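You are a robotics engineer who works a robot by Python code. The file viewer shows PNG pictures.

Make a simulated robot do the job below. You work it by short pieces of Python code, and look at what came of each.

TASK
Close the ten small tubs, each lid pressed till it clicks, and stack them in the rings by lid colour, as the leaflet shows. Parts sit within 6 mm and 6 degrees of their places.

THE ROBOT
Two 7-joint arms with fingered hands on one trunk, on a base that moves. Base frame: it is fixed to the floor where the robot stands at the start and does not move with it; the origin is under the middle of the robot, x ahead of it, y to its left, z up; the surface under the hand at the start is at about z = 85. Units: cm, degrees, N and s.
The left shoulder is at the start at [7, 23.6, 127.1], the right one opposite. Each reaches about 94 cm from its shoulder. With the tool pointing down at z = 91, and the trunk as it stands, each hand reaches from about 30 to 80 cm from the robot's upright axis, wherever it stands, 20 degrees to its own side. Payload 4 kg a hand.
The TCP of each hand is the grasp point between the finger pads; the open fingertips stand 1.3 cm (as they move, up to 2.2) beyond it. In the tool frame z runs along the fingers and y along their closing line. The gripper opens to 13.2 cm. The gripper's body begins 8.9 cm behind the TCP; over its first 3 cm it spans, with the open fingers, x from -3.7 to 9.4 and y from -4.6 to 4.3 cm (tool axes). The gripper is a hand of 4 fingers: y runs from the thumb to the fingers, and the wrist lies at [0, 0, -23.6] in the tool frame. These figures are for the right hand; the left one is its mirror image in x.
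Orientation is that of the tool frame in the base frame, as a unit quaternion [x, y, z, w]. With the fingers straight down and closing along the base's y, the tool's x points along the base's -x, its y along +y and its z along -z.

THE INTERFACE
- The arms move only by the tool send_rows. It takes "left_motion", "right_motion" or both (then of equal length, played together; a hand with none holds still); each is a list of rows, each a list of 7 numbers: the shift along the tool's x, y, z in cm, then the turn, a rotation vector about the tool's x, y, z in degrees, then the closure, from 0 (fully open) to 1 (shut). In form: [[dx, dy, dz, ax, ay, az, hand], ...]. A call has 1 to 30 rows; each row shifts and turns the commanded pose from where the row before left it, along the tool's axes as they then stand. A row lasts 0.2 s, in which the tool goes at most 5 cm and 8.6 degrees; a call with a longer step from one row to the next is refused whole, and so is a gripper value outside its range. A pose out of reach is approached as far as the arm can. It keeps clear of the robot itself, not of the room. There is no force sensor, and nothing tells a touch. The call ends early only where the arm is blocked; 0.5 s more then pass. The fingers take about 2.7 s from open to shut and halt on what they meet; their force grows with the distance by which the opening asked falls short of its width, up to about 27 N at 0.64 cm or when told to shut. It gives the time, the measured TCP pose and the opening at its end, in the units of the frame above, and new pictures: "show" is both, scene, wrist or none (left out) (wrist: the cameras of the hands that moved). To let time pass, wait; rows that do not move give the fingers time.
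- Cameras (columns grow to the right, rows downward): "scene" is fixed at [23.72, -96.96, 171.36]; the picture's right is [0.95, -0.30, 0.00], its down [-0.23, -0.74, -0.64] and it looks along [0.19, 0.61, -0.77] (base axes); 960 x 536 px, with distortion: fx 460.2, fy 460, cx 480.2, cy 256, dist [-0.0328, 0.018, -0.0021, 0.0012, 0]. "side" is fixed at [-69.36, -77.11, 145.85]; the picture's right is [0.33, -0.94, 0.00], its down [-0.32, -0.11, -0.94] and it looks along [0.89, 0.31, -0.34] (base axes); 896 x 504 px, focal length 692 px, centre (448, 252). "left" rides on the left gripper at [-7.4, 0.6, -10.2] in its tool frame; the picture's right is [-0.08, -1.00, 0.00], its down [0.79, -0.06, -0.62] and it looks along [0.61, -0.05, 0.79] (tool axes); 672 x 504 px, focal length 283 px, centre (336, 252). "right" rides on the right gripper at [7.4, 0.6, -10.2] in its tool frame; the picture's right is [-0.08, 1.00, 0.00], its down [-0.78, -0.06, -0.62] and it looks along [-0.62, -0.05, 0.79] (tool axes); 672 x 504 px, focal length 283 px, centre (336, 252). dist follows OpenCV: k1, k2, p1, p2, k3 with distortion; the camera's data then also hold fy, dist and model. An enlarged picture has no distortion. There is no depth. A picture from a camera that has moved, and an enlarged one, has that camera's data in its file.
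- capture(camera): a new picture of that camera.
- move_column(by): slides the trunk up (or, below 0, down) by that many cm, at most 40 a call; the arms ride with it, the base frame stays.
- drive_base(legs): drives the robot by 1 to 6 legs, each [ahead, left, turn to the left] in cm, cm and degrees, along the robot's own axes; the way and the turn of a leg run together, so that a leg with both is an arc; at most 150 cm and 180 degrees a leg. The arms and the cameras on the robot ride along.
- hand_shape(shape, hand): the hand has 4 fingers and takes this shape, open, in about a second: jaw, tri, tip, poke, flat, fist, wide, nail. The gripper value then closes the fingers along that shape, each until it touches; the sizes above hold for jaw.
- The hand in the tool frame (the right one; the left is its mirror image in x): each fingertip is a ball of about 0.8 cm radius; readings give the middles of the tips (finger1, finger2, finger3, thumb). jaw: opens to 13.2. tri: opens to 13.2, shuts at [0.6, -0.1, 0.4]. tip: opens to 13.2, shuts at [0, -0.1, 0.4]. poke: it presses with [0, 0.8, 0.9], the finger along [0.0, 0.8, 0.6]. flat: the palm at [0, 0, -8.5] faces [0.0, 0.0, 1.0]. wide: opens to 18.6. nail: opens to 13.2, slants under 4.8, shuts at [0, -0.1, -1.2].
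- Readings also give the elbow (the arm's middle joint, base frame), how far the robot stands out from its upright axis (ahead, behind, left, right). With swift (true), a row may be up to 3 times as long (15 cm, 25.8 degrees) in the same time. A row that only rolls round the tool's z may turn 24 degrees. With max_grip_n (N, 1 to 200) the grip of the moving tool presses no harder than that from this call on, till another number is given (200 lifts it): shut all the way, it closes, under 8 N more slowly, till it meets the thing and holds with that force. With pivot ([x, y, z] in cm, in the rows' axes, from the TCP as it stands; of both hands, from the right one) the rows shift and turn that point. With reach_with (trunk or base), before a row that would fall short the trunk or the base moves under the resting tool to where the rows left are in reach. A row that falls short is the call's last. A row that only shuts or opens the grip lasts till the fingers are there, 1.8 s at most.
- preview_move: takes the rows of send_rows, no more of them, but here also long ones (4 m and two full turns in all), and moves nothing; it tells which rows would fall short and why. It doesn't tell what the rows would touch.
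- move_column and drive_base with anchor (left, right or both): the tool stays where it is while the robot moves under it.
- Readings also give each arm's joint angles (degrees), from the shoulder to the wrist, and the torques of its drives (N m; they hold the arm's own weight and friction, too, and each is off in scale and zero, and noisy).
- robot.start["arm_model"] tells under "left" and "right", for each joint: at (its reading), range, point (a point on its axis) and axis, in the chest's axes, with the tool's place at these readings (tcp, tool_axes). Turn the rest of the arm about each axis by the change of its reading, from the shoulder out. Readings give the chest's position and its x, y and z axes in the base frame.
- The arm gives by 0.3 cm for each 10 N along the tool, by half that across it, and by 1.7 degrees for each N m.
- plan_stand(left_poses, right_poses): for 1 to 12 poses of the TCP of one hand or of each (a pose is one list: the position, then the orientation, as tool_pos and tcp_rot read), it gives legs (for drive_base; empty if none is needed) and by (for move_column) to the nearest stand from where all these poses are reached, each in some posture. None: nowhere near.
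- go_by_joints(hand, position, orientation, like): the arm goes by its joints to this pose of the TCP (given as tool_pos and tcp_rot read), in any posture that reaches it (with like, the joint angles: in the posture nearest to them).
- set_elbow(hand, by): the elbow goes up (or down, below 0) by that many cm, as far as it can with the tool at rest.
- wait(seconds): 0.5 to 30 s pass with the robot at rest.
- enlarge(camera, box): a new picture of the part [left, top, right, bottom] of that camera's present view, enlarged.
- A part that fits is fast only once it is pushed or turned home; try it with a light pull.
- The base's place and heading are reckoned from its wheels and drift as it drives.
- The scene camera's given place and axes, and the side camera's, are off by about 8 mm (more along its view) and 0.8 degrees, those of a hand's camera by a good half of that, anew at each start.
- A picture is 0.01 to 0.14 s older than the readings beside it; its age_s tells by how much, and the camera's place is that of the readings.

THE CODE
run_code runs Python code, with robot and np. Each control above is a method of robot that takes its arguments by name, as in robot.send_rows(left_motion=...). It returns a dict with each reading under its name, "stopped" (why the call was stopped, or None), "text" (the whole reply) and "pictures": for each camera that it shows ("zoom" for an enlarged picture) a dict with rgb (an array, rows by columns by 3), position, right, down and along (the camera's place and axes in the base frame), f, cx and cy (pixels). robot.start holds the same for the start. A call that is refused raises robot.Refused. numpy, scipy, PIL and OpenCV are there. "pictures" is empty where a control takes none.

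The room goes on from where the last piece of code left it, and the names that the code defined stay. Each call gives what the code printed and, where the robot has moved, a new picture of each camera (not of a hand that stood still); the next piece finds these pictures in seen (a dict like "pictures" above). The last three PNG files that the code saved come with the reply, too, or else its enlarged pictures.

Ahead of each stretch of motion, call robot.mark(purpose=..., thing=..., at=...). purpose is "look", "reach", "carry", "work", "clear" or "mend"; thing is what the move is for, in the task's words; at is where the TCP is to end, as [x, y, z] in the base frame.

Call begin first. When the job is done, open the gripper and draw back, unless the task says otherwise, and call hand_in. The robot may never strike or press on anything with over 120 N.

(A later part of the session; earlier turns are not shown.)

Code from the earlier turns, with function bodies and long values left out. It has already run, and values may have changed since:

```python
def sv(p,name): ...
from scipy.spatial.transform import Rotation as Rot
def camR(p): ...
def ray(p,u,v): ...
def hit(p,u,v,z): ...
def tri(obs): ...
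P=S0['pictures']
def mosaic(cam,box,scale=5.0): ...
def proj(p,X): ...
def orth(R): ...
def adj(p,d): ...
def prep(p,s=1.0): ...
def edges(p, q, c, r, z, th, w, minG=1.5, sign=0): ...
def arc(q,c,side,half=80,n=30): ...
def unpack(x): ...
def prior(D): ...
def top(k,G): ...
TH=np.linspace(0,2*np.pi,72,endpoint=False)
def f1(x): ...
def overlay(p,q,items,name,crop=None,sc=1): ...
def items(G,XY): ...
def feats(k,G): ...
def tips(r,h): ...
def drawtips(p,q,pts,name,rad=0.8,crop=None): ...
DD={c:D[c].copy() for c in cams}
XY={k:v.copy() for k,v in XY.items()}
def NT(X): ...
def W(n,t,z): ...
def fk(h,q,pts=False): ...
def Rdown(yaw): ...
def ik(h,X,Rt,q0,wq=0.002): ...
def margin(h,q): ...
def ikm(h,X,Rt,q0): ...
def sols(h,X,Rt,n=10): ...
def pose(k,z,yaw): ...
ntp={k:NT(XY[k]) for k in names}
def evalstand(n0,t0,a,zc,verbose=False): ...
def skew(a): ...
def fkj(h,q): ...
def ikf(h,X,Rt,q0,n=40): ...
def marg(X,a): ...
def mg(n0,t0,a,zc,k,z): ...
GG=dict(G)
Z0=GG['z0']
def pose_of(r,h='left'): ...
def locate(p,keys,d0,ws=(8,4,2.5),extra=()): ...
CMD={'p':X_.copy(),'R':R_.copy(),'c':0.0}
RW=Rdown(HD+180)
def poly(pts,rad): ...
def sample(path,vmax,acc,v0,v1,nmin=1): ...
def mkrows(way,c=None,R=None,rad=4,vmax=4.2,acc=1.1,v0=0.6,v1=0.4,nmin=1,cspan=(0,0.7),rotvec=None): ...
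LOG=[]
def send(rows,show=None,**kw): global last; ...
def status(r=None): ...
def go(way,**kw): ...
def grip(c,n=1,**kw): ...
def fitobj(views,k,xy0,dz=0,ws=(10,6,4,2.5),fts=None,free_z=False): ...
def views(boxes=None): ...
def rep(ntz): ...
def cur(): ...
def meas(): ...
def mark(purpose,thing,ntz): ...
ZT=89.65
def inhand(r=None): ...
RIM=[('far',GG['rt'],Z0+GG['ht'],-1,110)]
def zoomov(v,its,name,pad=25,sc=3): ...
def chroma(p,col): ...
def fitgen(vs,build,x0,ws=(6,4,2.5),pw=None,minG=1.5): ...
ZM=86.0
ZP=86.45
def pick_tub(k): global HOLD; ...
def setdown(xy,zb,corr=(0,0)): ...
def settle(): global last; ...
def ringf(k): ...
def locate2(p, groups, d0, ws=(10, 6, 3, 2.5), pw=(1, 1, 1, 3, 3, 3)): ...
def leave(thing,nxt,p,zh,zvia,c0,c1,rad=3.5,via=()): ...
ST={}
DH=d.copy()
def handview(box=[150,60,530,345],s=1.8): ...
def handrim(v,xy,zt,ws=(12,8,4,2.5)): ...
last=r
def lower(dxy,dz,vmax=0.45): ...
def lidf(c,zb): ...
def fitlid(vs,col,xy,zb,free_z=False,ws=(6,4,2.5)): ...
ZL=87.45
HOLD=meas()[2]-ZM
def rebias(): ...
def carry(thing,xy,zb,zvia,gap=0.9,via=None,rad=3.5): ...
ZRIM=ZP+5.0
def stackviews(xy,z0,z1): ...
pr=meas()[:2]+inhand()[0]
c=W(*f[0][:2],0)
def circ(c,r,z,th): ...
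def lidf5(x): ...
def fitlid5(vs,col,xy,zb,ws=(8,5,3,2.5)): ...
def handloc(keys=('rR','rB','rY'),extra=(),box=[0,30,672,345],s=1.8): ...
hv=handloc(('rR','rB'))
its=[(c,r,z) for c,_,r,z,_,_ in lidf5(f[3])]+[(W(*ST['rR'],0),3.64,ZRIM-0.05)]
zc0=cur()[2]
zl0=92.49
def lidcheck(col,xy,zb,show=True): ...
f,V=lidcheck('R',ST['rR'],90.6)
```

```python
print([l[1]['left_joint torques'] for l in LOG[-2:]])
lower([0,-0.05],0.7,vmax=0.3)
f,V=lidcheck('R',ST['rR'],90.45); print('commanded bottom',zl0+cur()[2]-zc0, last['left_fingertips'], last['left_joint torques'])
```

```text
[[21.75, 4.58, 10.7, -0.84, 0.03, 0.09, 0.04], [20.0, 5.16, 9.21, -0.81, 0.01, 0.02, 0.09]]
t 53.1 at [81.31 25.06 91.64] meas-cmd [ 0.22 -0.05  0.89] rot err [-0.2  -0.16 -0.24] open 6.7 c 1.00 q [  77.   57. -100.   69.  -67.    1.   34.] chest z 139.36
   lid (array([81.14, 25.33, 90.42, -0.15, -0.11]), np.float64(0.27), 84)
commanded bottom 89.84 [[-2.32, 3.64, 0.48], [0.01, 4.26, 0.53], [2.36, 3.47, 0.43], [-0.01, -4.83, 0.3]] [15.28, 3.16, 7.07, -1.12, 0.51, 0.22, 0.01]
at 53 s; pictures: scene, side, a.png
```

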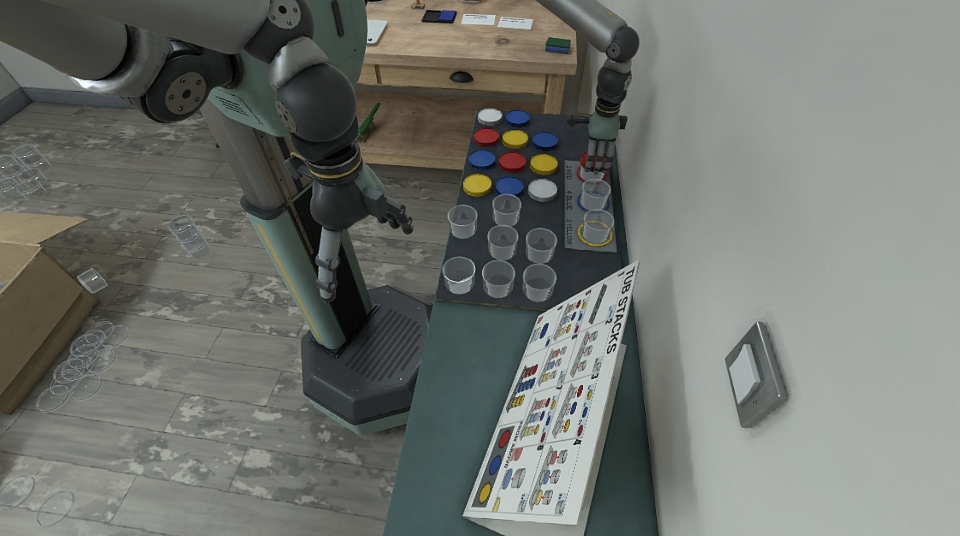

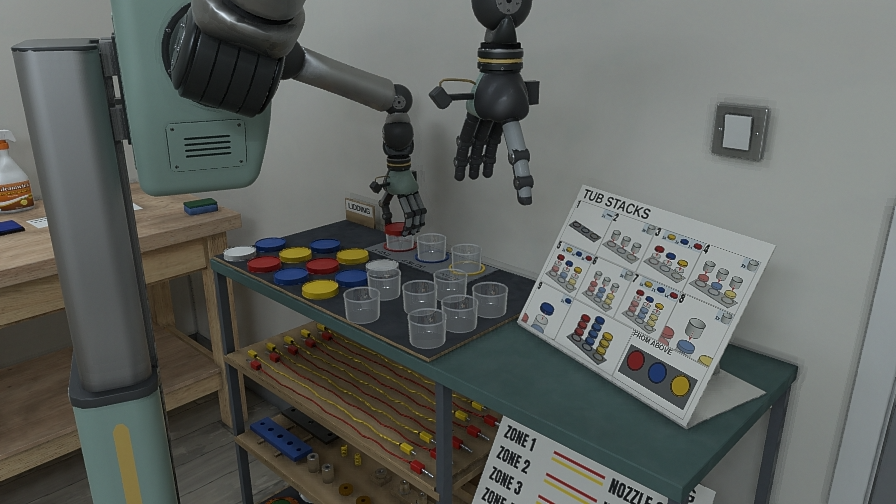

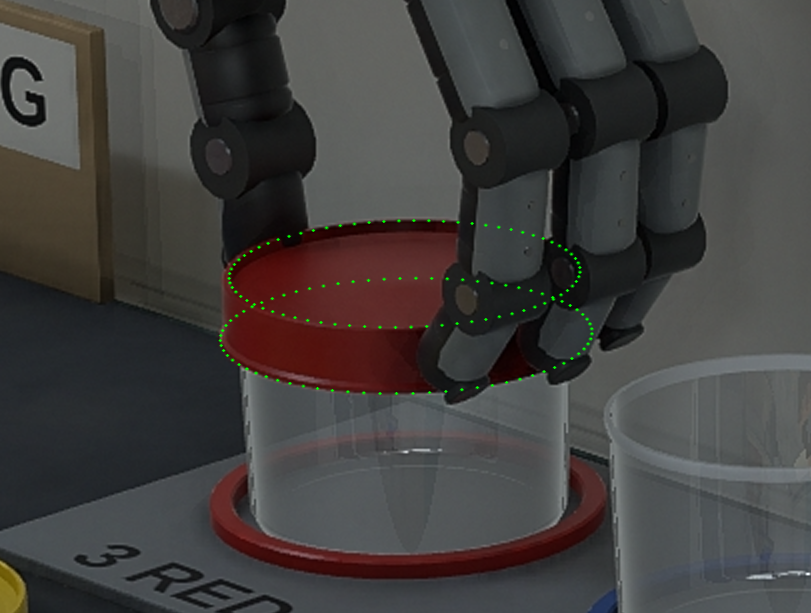

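```python
lower([-0.05,0],0.45,vmax=0.3)
f,V=lidcheck('R',ST['rR'],90.35); print('commanded bottom',zl0+cur()[2]-zc0, last['left_fingertips'], last['left_joint torques'])
```

```text
t 53.8 at [81.2  25.04 91.62] meas-cmd [ 0.16 -0.08  1.32] rot err [-0.15 -0.38 -0.13] open 6.65 c 1.00 q [  76.   57. -100.   69.  -67.    1.   34.] chest z 139.31
   lid (array([81.16, 25.34, 90.4 , -0.05,  0.  ]), np.float64(0.26), 84)
commanded bottom 89.38999999999999 [[-2.32, 3.64, 0.48], [-0.01, 4.22, 0.58], [2.36, 3.47, 0.43], [-0.01, -4.83, 0.3]] [10.38, 2.68, 4.83, -1.19, 0.39, 0.58, 0.02]
at 54 s; pictures: scene, side, a.png
```

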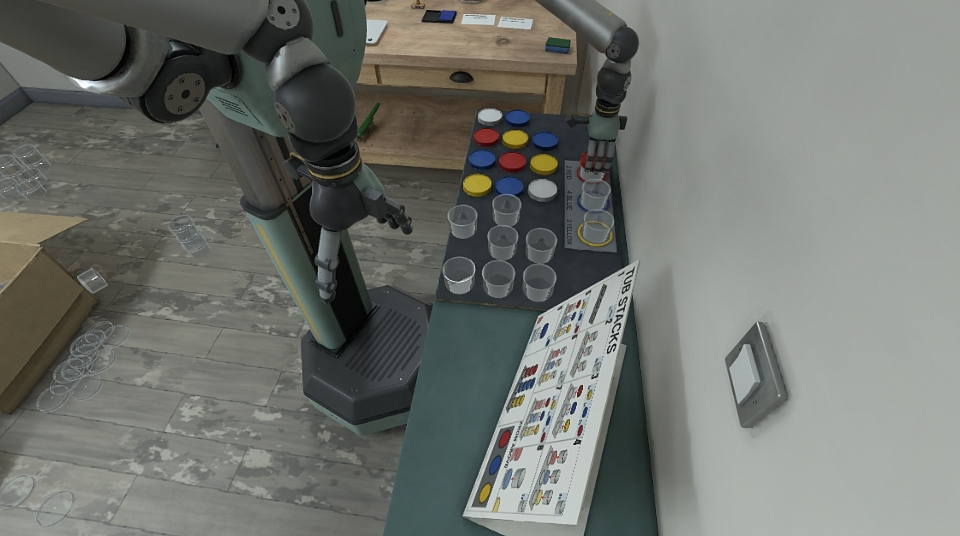

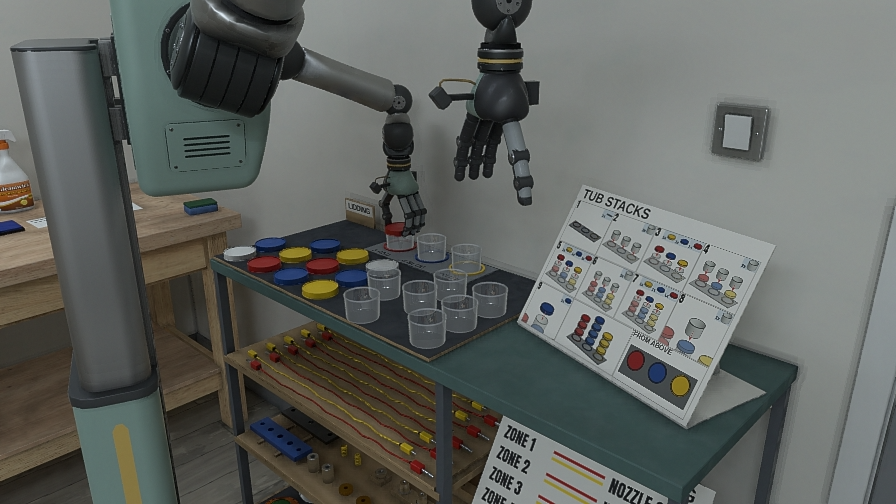

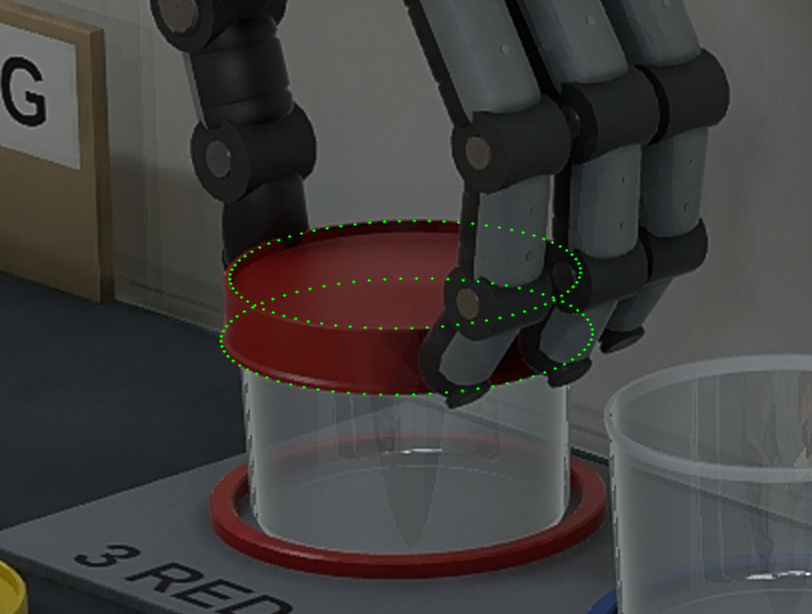

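```python
a=cur(); mark('work','red lid',a+[0,0,1.6])
go([a+[0.03,0,1.6]],vmax=0.5,v0=0.4,v1=0.3)
f,V=lidcheck('R',ST['rR'],91.0)
def tubbottom(V,xy,zb):
    y,e,n=fitgen(V,lambda x:[(x[:2],'near',GG['rb'],x[2]+0.05,-1,60)],np.r_[W(*xy,0)[:2],zb],ws=(6,4,2.5),pw=[10,10,0]); return NT(y),round(e,2),n
print(tubbottom(V,f[:2],f[2]-3.95),tubbottom(V,f[:2],ZP))
```

```text
t 54.9 at [81.22 25.07 92.03] meas-cmd [ 0.15 -0.04  0.13] rot err [-0.14  0.09 -0.24] open 6.65 c 1.00 q [ 77.  58. -99.  70. -68.   0.  34.] chest z 139.27
   lid (array([81.18, 25.35, 90.79,  0.32, -0.13]), np.float64(0.27), 83)
(array([81.17, 25.33, 86.73]), np.float64(0.24), 75) (array([81.17, 25.33, 86.73]), np.float64(0.24), 75)
at 55 s; pictures: scene, left, side, a.png
```

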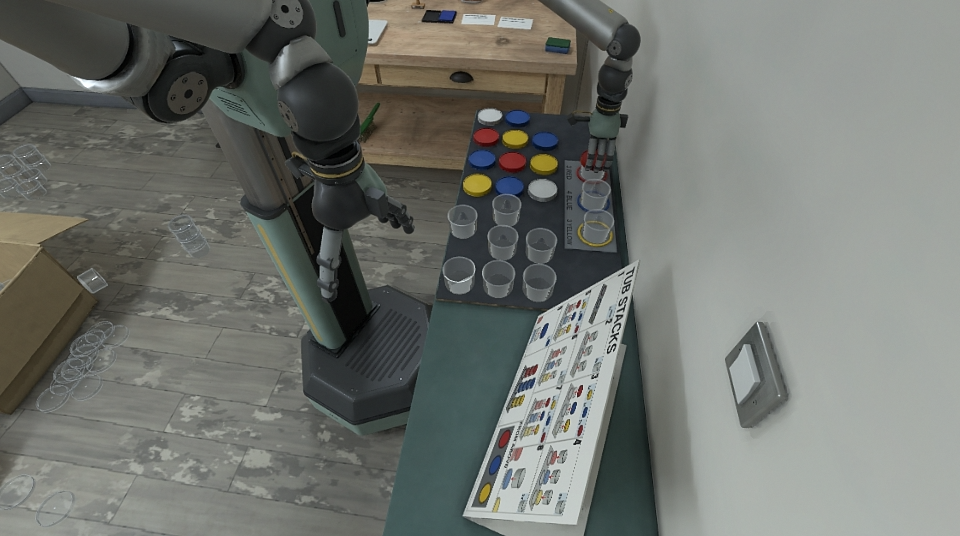

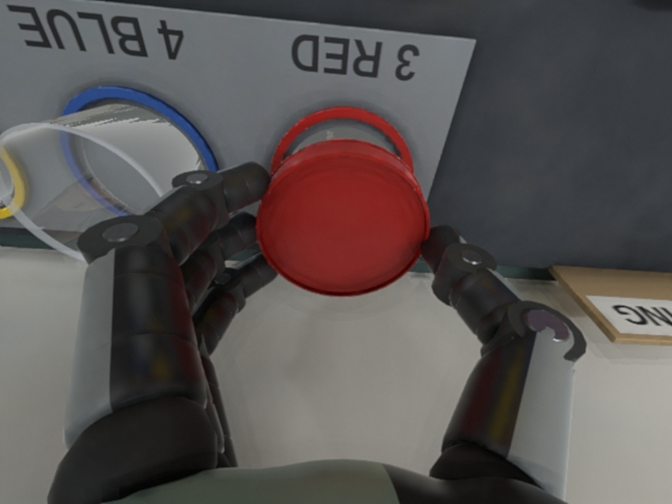

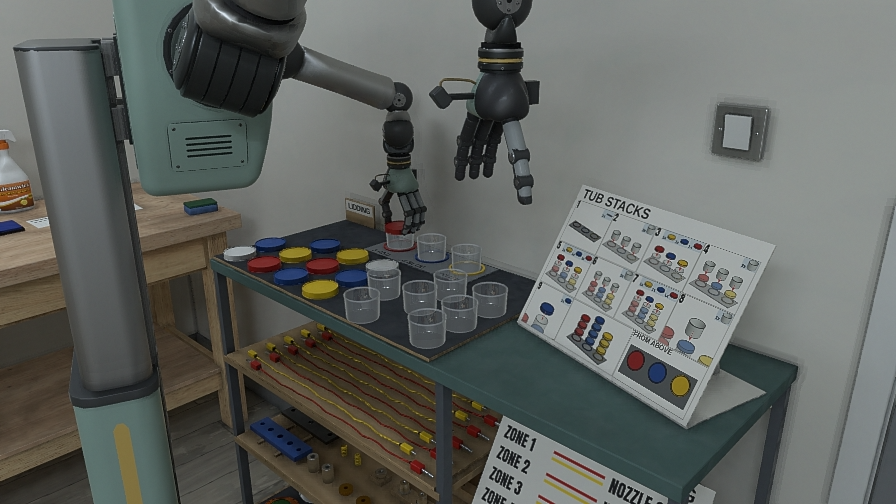

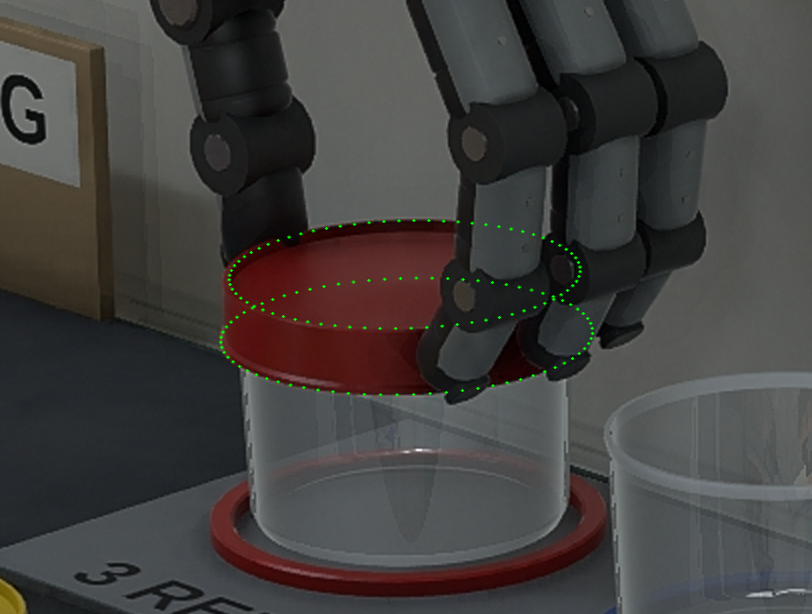

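```python
mark('carry','closed tub',cur()-[0,0,0.5])
lower([-0.05,-0.02],0.5,vmax=0.3)
leave('red lid','blue lid',ntp['B2']+[0,-0.1],90.0,95.3,0.31,0.31,rad=3)
TOP={}
def checkstack(k,zb):
    V=stackviews(ntp[k],zb-5,zb+3); f=fitlid5(V,k[1],ntp[k],zb); print('   stack',k,f[:3],'off ring',f[0][:2]-ntp[k]); TOP[k]=f[0]; return V
def checklid(k):
    V=stackviews(ntp[k],86,88); f=fitlid(V,k[0],ntp[k],ZM,ws=(8,5,2.5)); hv=handview(); h=fitlid([hv],k[0],ntp[k],ZM,ws=(14,8,4,2.5))
    print('   lid',k,'fixed',f[0][:2]-ntp[k],f[1:],'hand',h[0][:2]-ntp[k],h[1:]); return (np.linalg.norm(h[0][:2]-ntp[k])<0.35 and h[1]<1.2 and h[2]>30)
V=checkstack('rR',90.4); print(checklid('B2')); sv(V[1][0],'a.png')
```

```text
t 55.4 at [81.15 25.16 91.75] meas-cmd [0.12 0.07 0.35] rot err [-0.22 -0.05 -0.24] open 6.65 c 1.00 q [ 77.  58. -99.  70. -68.   0.  34.] chest z 139.28
t 57.0 at [81.2  25.14 91.49] meas-cmd [0.18 0.04 0.09] rot err [-0.14  0.09 -0.24] open 9.1 c 0.31 q [ 76.  58. -99.  70. -68.   0.  34.] chest z 139.28
   tips [[-2.22, 5.4, 0.55], [-0.07, 5.45, 0.57], [2.24, 5.5, 0.48], [0.0, -5.49, 0.41]]
t 59.5 at [67.51 38.82 90.01] meas-cmd [0.05 0.11 0.21] rot err [-0.25  0.06 -0.24] open 9.14 c 0.31 q [  71.   86. -103.   94.  -58.   -4.   30.] chest z 139.19
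   stack rR (array([81.03, 25.35, 90.46,  0.05, -0.11]), np.float64(0.25), 149) off ring [-0.09  0.03]
   lid B2 fixed [0.   0.03] (np.float64(0.28), 114) hand [-0.08  0.02] (np.float64(0.28), 71)
True
at 59 s; pictures: scene, left, side, a.png
```

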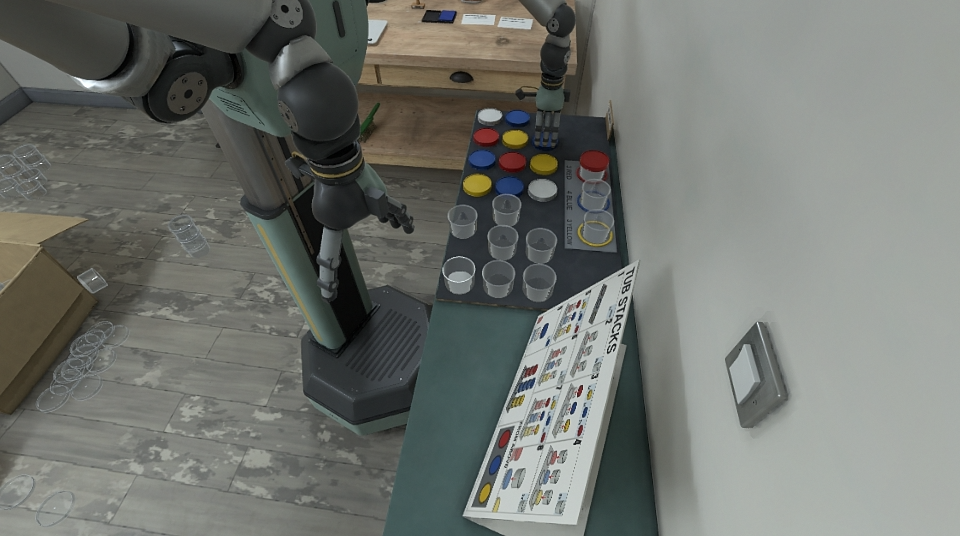

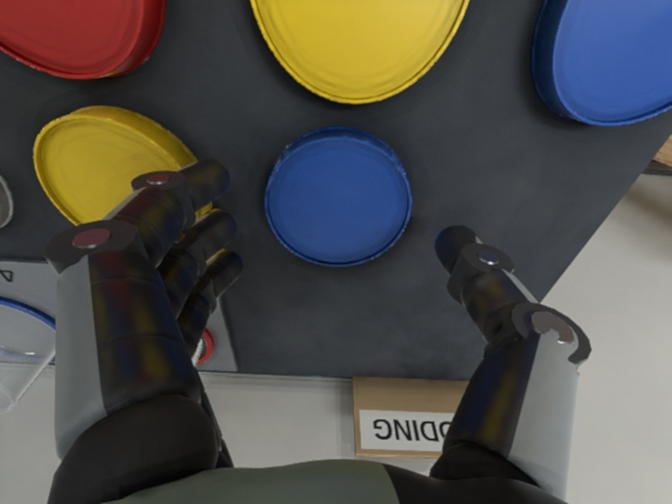

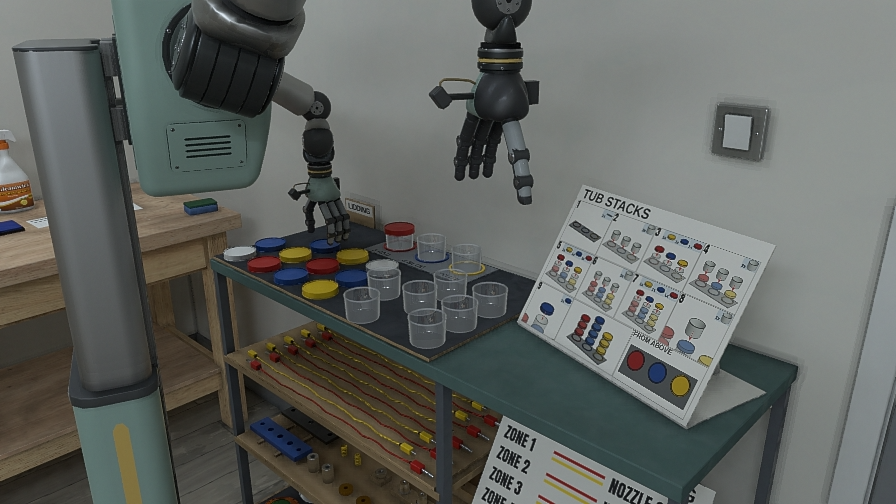

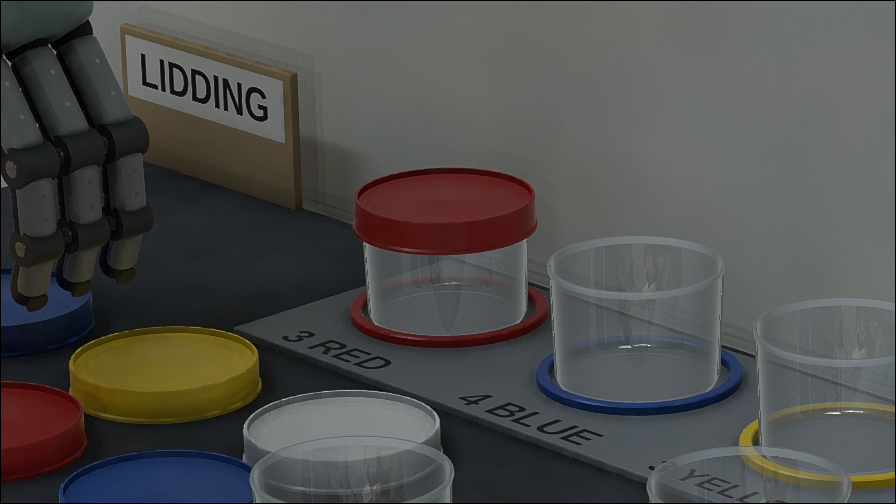

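```python
CN={'R':'red lid','B':'blue lid','Y':'yellow lid'}
def pick_lid(k):
    global HOLD
    p=ntp[k]+[0,-0.12]; mark('reach',CN[k[0]],[*p,ZL])
    go([[*p,ZL]],vmax=1.1,v1=0.3); grip(1.0,max_grip_n=15); HOLD=meas()[2]-ZM-0.15
    o,rr=inhand(); assert 3.6<rr<4.1 and np.linalg.norm(o)<0.7,(o,rr)
def fit_lid(k,zrim,zvia,via):
    col=k[0]; rk='r'+col; xy=ST[rk]
    carry(CN[col],xy,zrim,zvia,gap=0.85,via=via,rad=3)
    pr=meas()[:2]+inhand()[0]; f,V=lidcheck(col,pr,meas()[2]-HOLD,show=False)
    # the tub under it must still be where it was
    tb=tubbottom(V,xy,zrim-5.0); print('   tub below',tb)
    assert np.abs(f[3:]).max()<2.5 and np.linalg.norm(f[:2]-xy)<0.6 and np.linalg.norm(f[:2]-pr)<0.35 and 0.4<f[2]-zrim<1.5,f
    assert np.linalg.norm(tb[0][:2]-xy)<0.3 and tb[1]<0.8,tb
    return f
def press(col,f,zrim,depth=0.9):
    rk='r'+col; xy=ST[rk]; seat=zrim-1.0; a=cur(); b=a+np.r_[xy-f[:2],0]; dz=f[2]-seat+depth
    mark('work',CN[col],b-[0,0,f[2]-seat])
    go([b-[0,0,0.3],b-[0,0,dz]],vmax=0.42,v0=0.3,v1=0.25,rad=0.1)
    g,V=lidcheck(col,xy,seat,show=False); print('   seat',round(g[2]-seat,2),'torques',last['left_joint torques'])
    assert g[2]-seat<0.1 and np.abs(g[3:]).max()<1.5,g
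    a=cur(); mark('work',CN[col],a+[0,0,depth+0.6]); go([a+[0,0,depth+0.6]],vmax=0.5,v0=0.4,v1=0.3)
    g,V=lidcheck(col,xy,seat+0.4); tb=tubbottom(V,g[:2],g[2]-4.05); print('   pulled by',round(g[2]-seat,2),'tub bottom rose',round(tb[0][2]-(zrim-5.05),2),tb[1:])
    return g,tb
def putback(col,g,zrim):
    rk='r'+col; dxy=ntp[rk]-g[:2]
    if np.linalg.norm(dxy)<0.08: dxy=dxy*0
    dz=g[2]-(zrim-1.0)+0.12; mark('carry','closed tub',cur()+np.r_[dxy,-dz]); lower(dxy,dz,vmax=0.3)
pick_lid('B2')
f=fit_lid('B2',ZRIM,94.3,[93])
g,tb=press('B',f,ZRIM)
```

```text
t 60.5 at [67.57 38.71 87.52] meas-cmd [0.11 0.02 0.27] rot err [-0.14  0.09 -0.24] open 9.14 c 0.31 q [  68.   83. -104.   92.  -54.   -3.   30.] chest z 139.19
t 61.8 at [67.57 38.73 87.51] meas-cmd [0.11 0.04 0.26] rot err [-0.14  0.09 -0.24] open 7.25 c 1.00 q [  68.   83. -104.   92.  -54.   -4.   30.] chest z 139.19
   tips [[-2.33, 4.11, 0.46], [0.01, 4.46, 0.52], [2.31, 3.9, 0.52], [0.0, -5.12, 0.33]]
t 64.8 at [81.16 13.51 93.73] meas-cmd [ 0.05 -0.05  0.27] rot err [-0.14  0.09 -0.24] open 6.78 c 1.00 q [ 80.  47. -99.  71. -72.  -2.  46.] chest z 139.44
   held at [81.11 13.9 ] target [81.07 13.94] bottom 92.37 r 3.75
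   lid (array([81.19, 13.86, 92.24, -1.07,  1.09]), np.float64(0.23), 85)
   tub below (array([81.01, 13.65, 86.64]), np.float64(0.27), 72)
t 66.7 at [81.07 13.44 91.87] meas-cmd [ 0.08 -0.21  1.1 ] rot err [-0.29 -0.3  -0.13] open 6.68 c 1.00 q [ 77.  46. -99.  69. -69.  -2.  45.] chest z 139.53
   lid (array([81.13, 13.87, 90.42, -0.14,  0.21]), np.float64(0.25), 86)
   seat -0.03 torques [15.64, 2.64, 6.38, -0.91, 0.7, -0.02, 0.1]
t 68.5 at [81.07 13.7  92.51] meas-cmd [0.07 0.05 0.24] rot err [-0.22 -0.05 -0.35] open 6.74 c 1.00 q [ 78.  47. -98.  70. -71.  -2.  46.] chest z 139.47
   lid (array([81.11, 13.9 , 91.04, -0.33,  0.86]), np.float64(0.24), 87)
   pulled by 0.59 tub bottom rose 0.57 (np.float64(0.26), 74)
at 69 s; pictures: scene, left, side, a.png
```

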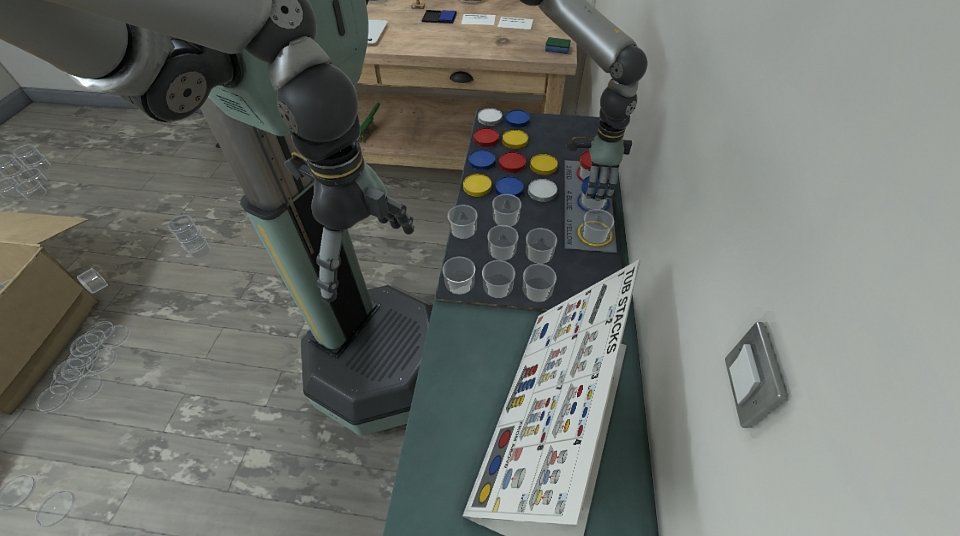

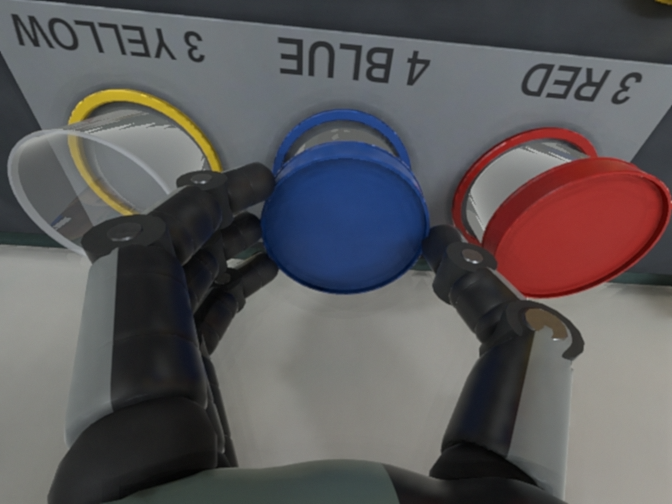

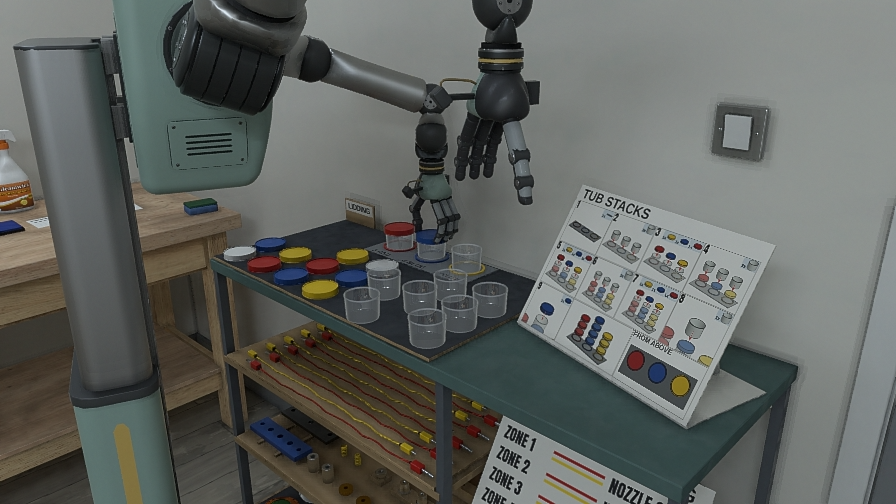

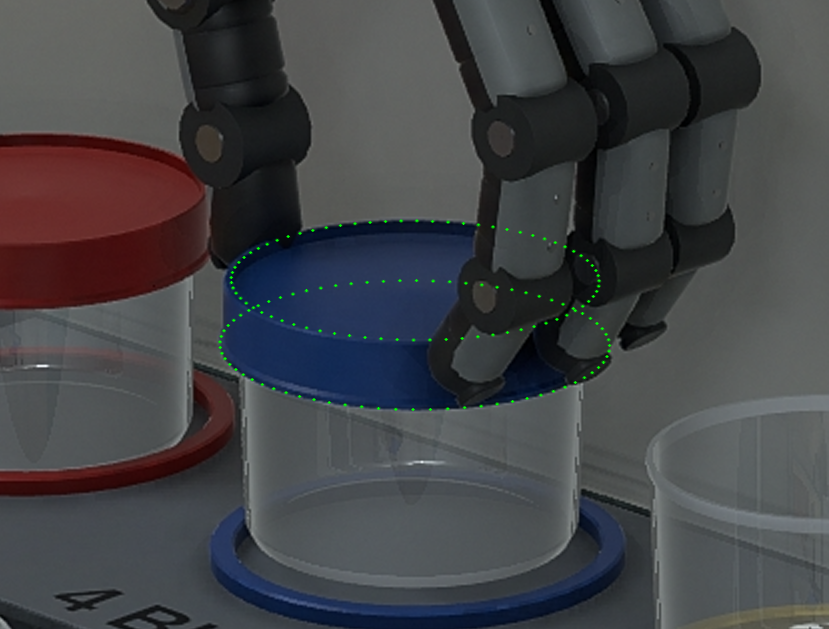

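```python
ZL=87.4
putback('B',g,ZRIM)
leave('blue lid','yellow lid',ntp['Y2']+[0,-0.12],90.0,95.3,0.31,0.31,rad=3)
checkstack('rB',90.45)
def checktub(rk,zrim):
    V=stackviews(ntp[rk],zrim-6,zrim+1); x,e=fitobj(V,'T9',W(*ntp[rk],0)[:2],dz=zrim-5.0-Z0,ws=(7,4,3),fts=RIM,free_z=True)
    ST[rk]=NT(x[:2]); zr=x[2]+Z0+5.0; print('   open tub',rk,ST[rk],'off ring',ST[rk]-ntp[rk],'rim z',round(zr,2),'expected',round(zrim,2),round(e,2)); return V,zr
checktub('rY',ZRIM)
def fit_lid(k,zrim,zvia,via):
    col=k[0]; rk='r'+col; xy=ST[rk]
    carry(CN[col],xy,zrim,zvia,gap=0.85,via=via,rad=3)
    pr=meas()[:2]+inhand()[0]; f,V=lidcheck(col,pr,meas()[2]-HOLD,show=False)
    y,e,n=fitgen(V,lambda x:[(x[:2],'near',3.62,zrim-0.28,-1,60)],W(*xy,0)[:2],ws=(6,4,2.5),pw=[1,1]); tb=NT(y); print('   rim below',tb-xy,round(e,2),n)
    assert np.abs(f[3:]).max()<2.5 and np.linalg.norm(f[:2]-xy)<0.6 and np.linalg.norm(f[:2]-pr)<0.35 and 0.4<f[2]-zrim<1.5,f
    assert np.linalg.norm(tb-xy)<0.4 and e<1.2,tb
    return f
assert checklid('Y2')
pick_lid('Y2')
f=fit_lid('Y2',ZRIM,94.3,[93.3])
g,tb=press('Y',f,ZRIM)
```

```text
t 69.5 at [80.88 13.58 92.03] meas-cmd [-0.12  0.02  0.47] rot err [-0.31 -0.18 -0.35] open 6.74 c 1.00 q [ 77.  46. -99.  70. -70.  -2.  45.] chest z 139.54
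t 71.1 at [81.01 13.8  91.77] meas-cmd [0.02 0.24 0.21] rot err [-0.22 -0.05 -0.35] open 9.15 c 0.31 q [ 77.  46. -99.  69. -70.  -2.  45.] chest z 139.48
   tips [[-2.32, 5.32, 0.62], [-0.02, 5.28, 0.56], [2.3, 5.25, 0.48], [0.02, -5.6, 0.37]]
t 73.6 at [67.41 27.91 89.98] meas-cmd [-0.04  0.21  0.18] rot err [-0.34 -0.07 -0.35] open 9.19 c 0.31 q [  71.   76. -101.  102.  -62.  -10.   45.] chest z 139.44
   stack rB (array([81.04, 13.97, 90.45,  0.11,  0.02]), np.float64(0.24), 148) off ring [-0.07  0.16]
   open tub rY [81.2   2.53] off ring [0.1  0.23] rim z 91.44 expected 91.45 0.25
   lid Y2 fixed [-0.02 -0.03] (np.float64(0.48), 111) hand [-0.1   0.05] (np.float64(0.86), 58)
t 75.4 at [67.59 27.67 87.55] meas-cmd [ 0.14 -0.03  0.35] rot err [-0.34 -0.07 -0.35] open 9.19 c 0.31 q [  68.   74. -101.   98.  -58.  -10.   44.] chest z 139.43
t 76.9 at [67.59 27.67 87.54] meas-cmd [ 0.14 -0.03  0.34] rot err [-0.22 -0.05 -0.35] open 7.02 c 1.00 q [  68.   74. -101.   98.  -58.  -10.   44.] chest z 139.44
   tips [[-2.31, 3.82, 0.62], [-0.01, 4.51, 0.56], [2.31, 3.73, 0.47], [-0.02, -4.99, 0.29]]
t 80.5 at [81.16  2.21 93.71] meas-cmd [0.03 0.03 0.22] rot err [-0.22 -0.05 -0.35] open 6.78 c 1.00 q [  83.   31. -104.   63.  -71.    2.   55.] chest z 139.38
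   held at [81.11  2.43] target [81.2   2.53] bottom 92.32 r 3.71
   lid (array([81.24,  2.33, 92.41, -1.67, -0.12]), np.float64(0.26), 83)
   rim below [-0.08 -0.01] 0.2 58
t 82.4 at [81.03  2.37 91.6 ] meas-cmd [-0.06  0.    0.97] rot err [-0.15 -0.38 -0.24] open 6.78 c 1.00 q [  80.   30. -105.   61.  -68.    2.   54.] chest z 139.38
   lid (array([81.19,  2.56, 90.42,  0.07, -0.09]), np.float64(0.3), 82)
   seat -0.03 torques [16.76, 3.26, 5.37, -0.54, 0.04, 0.24, 0.23]
t 83.5 at [81.13  2.48 92.58] meas-cmd [0.04 0.11 0.45] rot err [-0.09 -0.14 -0.24] open 6.82 c 1.00 q [  81.   31. -104.   62.  -70.    2.   54.] chest z 139.4
   lid (array([81.12,  2.66, 91.11, -1.69, -0.21]), np.float64(0.27), 84)
   pulled by 0.66 tub bottom rose 0.71 (np.float64(0.14), 65)
at 83 s; pictures: scene, left, side, a.png
```

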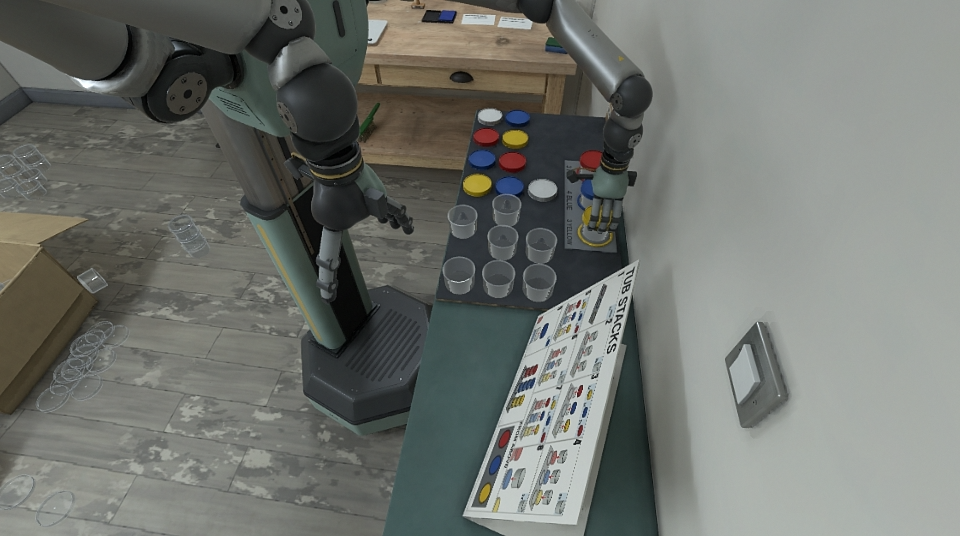

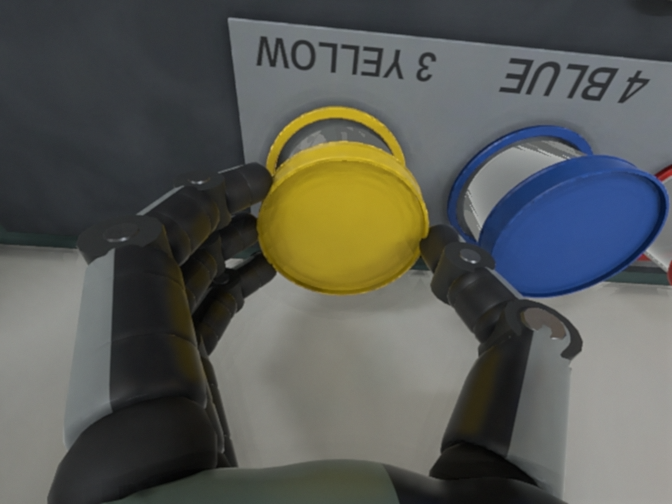

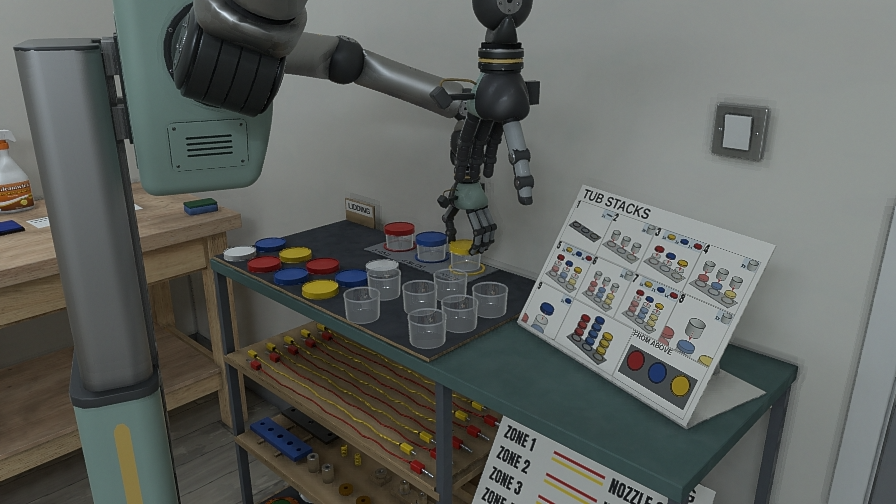

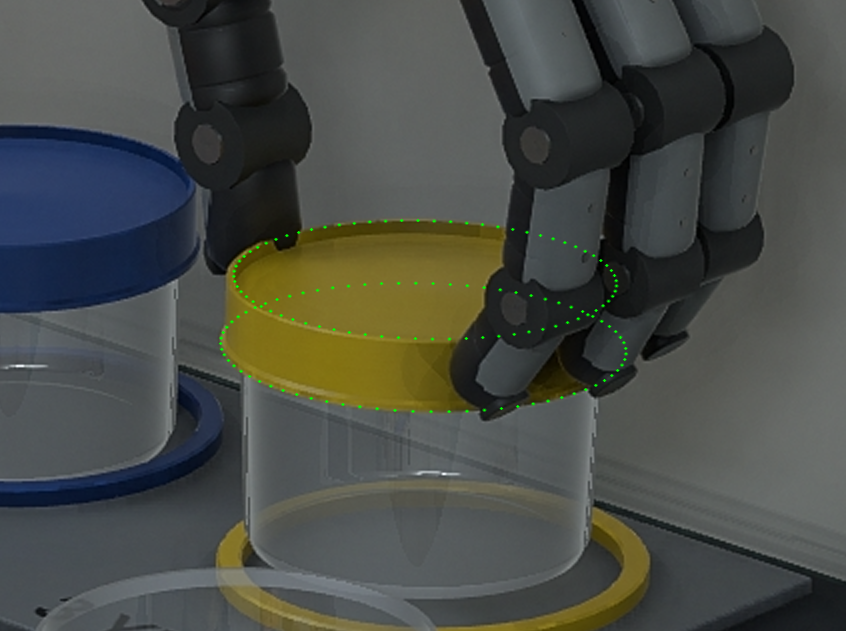

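```python
def putback(col,g,zrim,tgt=None):
    rk='r'+col; tgt=ntp[rk] if tgt is None else tgt; dxy=tgt-(g[:2]+4*np.radians(g[3:5])*0.7)
    dz=g[2]-(zrim-1.0)+0.1; mark('carry','closed tub',cur()+np.r_[dxy,-dz]); lower(dxy,dz,vmax=0.3)
putback('Y',g,ZRIM)
BIAS=np.array([0.08,0.08,0.25])
leave('yellow lid','tub',ntp['T5']+[0,-0.08],93.8,95.5,0.31,0.35,rad=2.5)
checkstack('rY',90.45)
def checknext(k):
    V=stackviews(ntp[k],86,91); y,e=fitobj(V,k,XY[k],ws=(8,5,3)); h=handrim(handview(),ntp[k],ZM+4.95)
    print('   tub',k,'fixed',NT(y[:2]-XY[k]),round(e,2),'hand',h[0]-ntp[k],h[1:]); return np.linalg.norm(h[0]-ntp[k])<0.35 and h[2]<1.2 and np.linalg.norm(y[:2]-XY[k])<0.2 and e<0.7
assert checknext('T5')
def pick_tub(k):
    global HOLD
    p=ntp[k]+[0,-0.08]; mark('reach','tub',[*p,ZT])
    go([[*p,ZT]],vmax=1.6,c=0.35,cspan=(0,0.3)); grip(1.0,max_grip_n=8); HOLD=meas()[2]-ZM-0.08
    o,rr=inhand(); assert 3.2<rr<3.7 and np.linalg.norm(o)<0.7,(o,rr)
def tubf5(x):
    a,b=np.radians(x[3:5])
    return [(np.r_[x[0]-a*5,x[1]-b*5,a,b],'far',3.64,x[2]+4.99,-1,110),(np.r_[x[0],x[1],a,b],'near',3.32,x[2]+0.05,-1,70)]
def heldtub(pr,zb,show=True):
    V=stackviews(pr,zb-1,zb+6)
    y,e,n=fitgen(V,tubf5,np.r_[W(*pr,0)[:2],zb,0,0],ws=(7,5,3,2.5),pw=[0,0,0,2,2],minG=1.0); f=np.r_[NT(y[:3]),NT(y[3:5])]
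    print('   held tub',f,round(e,2),n,'pred',pr,round(zb,2))
    if show:
        its=[(c,r,z) for c,_,r,z,_,_ in tubf5(y)]; zoomov(V[0],its,'a.png',50,2); zoomov(V[1],its,'b.png',50,2)
    return f
pick_tub('T5')
ZB2=TOP['rY'][2]+1.12
carry('tub',TOP['rY'][:2],ZB2,94.2,gap=1.0,via=[93.6],rad=2.5)
f=heldtub(meas()[:2]+inhand()[0],meas()[2]-HOLD)
```

```text
t 84.5 at [81.14  2.08 91.89] meas-cmd [-0.02  0.06  0.53] rot err [-0.09 -0.14 -0.24] open 6.82 c 1.00 q [  80.   30. -104.   61.  -69.    2.   54.] chest z 139.31
t 86.2 at [81.17  2.06 91.61] meas-cmd [0.01 0.04 0.25] rot err [-0.11 -0.02 -0.24] open 9.15 c 0.31 q [  80.   30. -104.   61.  -69.    2.   54.] chest z 139.34
   tips [[-2.3, 5.4, 0.6], [-0.01, 5.36, 0.54], [2.28, 5.38, 0.61], [-0.01, -5.6, 0.39]]
t 88.4 at [67.45 -5.3  94.03] meas-cmd [-0.05  0.    0.48] rot err [-0.11 -0.02 -0.24] open 8.64 c 0.35 q [  84.   30. -106.   92.  -71.   -6.   84.] chest z 138.88
   stack rY (array([81.1 ,  2.19, 90.43, -0.16,  0.29]), np.float64(0.26), 97) off ring [-0.   -0.11]
   tub T5 fixed [ 0. -0.] 0.27 hand [0.08 0.12] (np.float64(3.68), np.float64(0.24))
t 89.7 at [67.52 -5.25 89.75] meas-cmd [0.02 0.05 0.35] rot err [-0.11 -0.02 -0.24] open 8.64 c 0.35 q [  80.   29. -108.   88.  -67.   -8.   81.] chest z 138.88
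t 91.4 at [67.53 -5.23 89.77] meas-cmd [0.03 0.08 0.37] rot err [-0.11 -0.02 -0.24] open 6.38 c 1.00 q [  80.   29. -108.   88.  -67.   -8.   81.] chest z 138.88
   tips [[-2.34, 3.14, 0.5], [0.01, 4.0, 0.5], [2.32, 3.19, 0.55], [0.03, -4.67, 0.39]]
t 93.8 at [81.16  1.9  96.31] meas-cmd [0.17 0.17 0.32] rot err [-0.14  0.09 -0.24] open 5.95 c 1.00 q [  90.   31. -113.   68.  -68.    8.   60.] chest z 139.04
   held at [81.36  2.29] target [81.1   2.19] bottom 92.62 r 3.31
   held tub [81.06  2.24 92.38 -3.83  1.63] 0.35 114 pred [81.36  2.29] 92.62
at 94 s; pictures: scene, left, side, a.png, b.png
```

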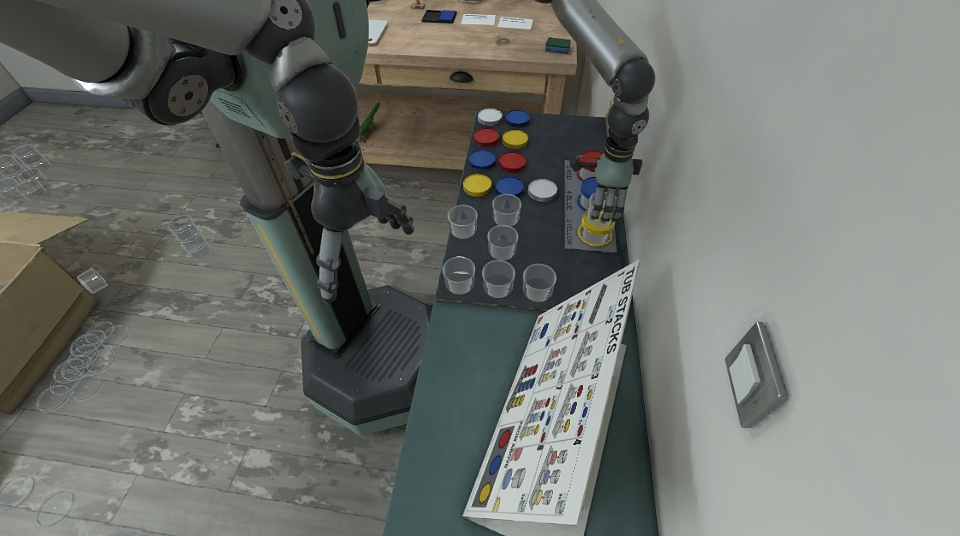

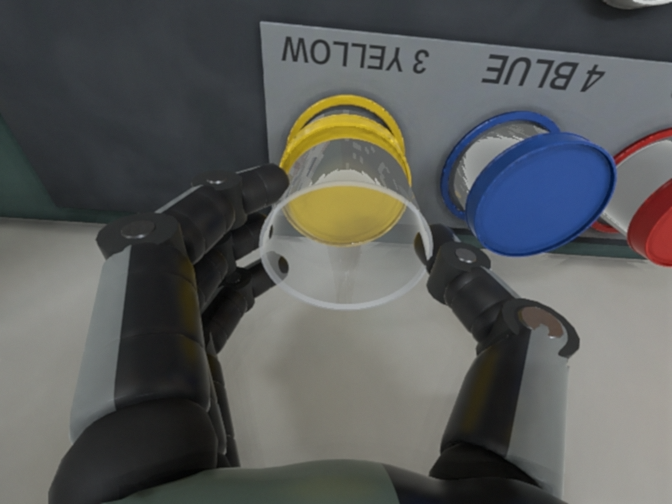

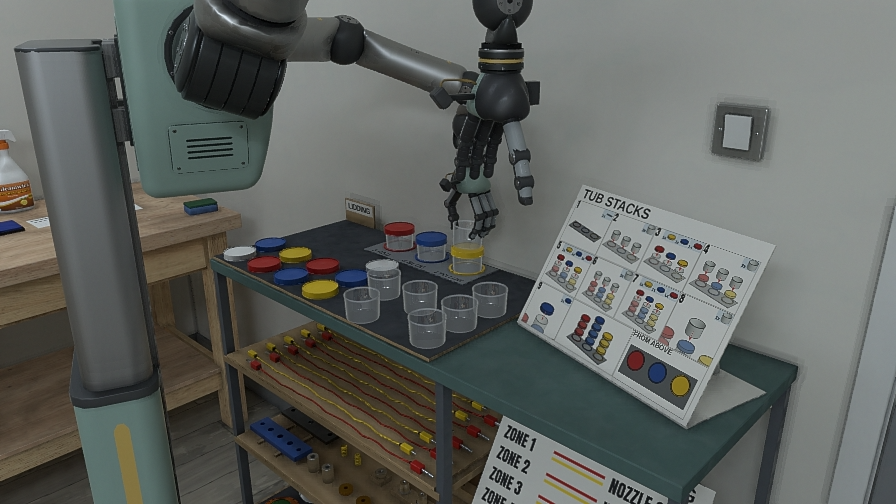

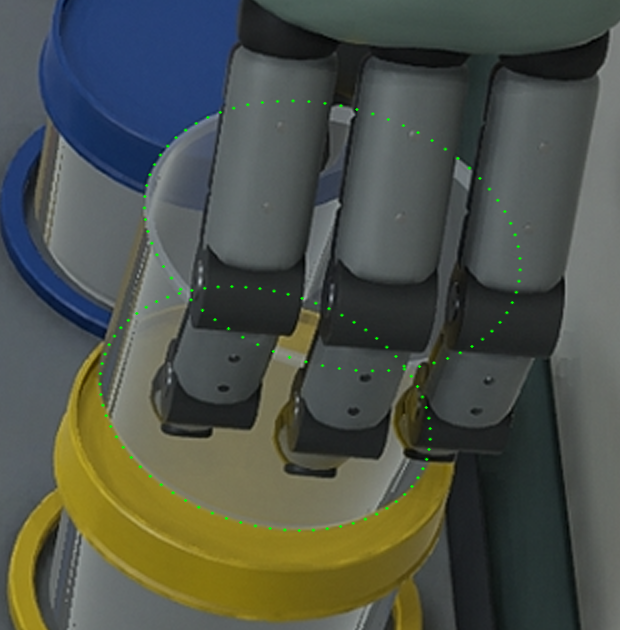

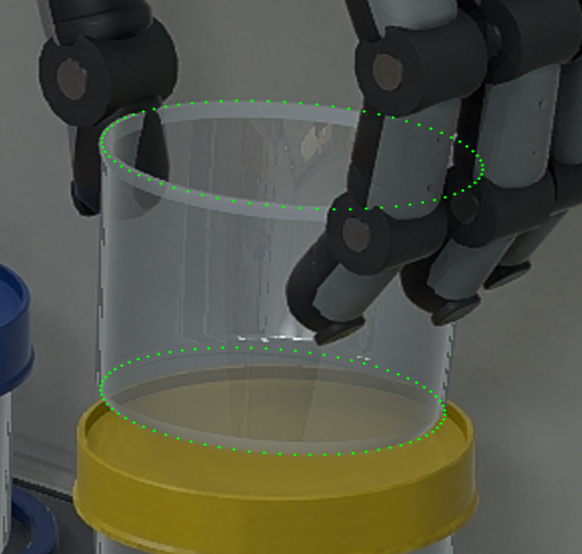

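```python
def place_tub(f,xy,zb,extra=0.08):
    a,b=np.radians(f[3:5]); lev=np.hypot(a,b)>np.radians(1.5)
    if not lev: a=b=0
    Rn=Rot.from_rotvec(W(-b,a,0)).as_matrix()@CMD['R']; h=meas()[2]-f[2]
    p=cur()+np.r_[xy-f[:2]+h*np.array([a,b]),0]; dz=f[2]-zb+extra
    mark('carry','tub',p-[0,0,dz])
    r1=mkrows([p-[0,0,0.25]],R=Rn,nmin=2 if lev else 1,vmax=0.5,v0=0.4,v1=0.4)
    n=max(2,int(np.ceil((dz-0.25)/0.35))); dv=Rn.T@np.array([0,0,-(dz-0.25)/n])
    send(r1+[[*map(float,dv),0,0,0,1.0]]*n); status()
def leave(thing,nxt,p,zh,zvia,c0,c1,rad=3.5,via=()):
    a=cur(); mark('clear',thing,[a[0],a[1],zvia]); grip(c0)
    mark('reach',nxt,[*p,zh])
    go([[a[0],a[1],zvia]]+list(via)+[[*p,zvia if not via else via[-1][2]],[*p,zh]],rad=rad,c=c1,cspan=(0.3,0.8),R=RW)
place_tub(f,TOP['rY'][:2],ZB2)
f=heldtub(TOP['rY'][:2],ZB2)
```

```text
t 94.8 at [80.93  1.92 95.44] meas-cmd [0.16 0.13 0.37] rot err [-1.76 -3.78 -0.13] open 5.95 c 1.00 q [  89.   35. -112.   75.  -64.    3.   63.] chest z 139.04
   held tub [80.99  2.22 91.57 -0.06  0.55] 0.28 107 pred [81.1   2.19] 91.55
at 95 s; pictures: scene, left, side, a.png, b.png
```

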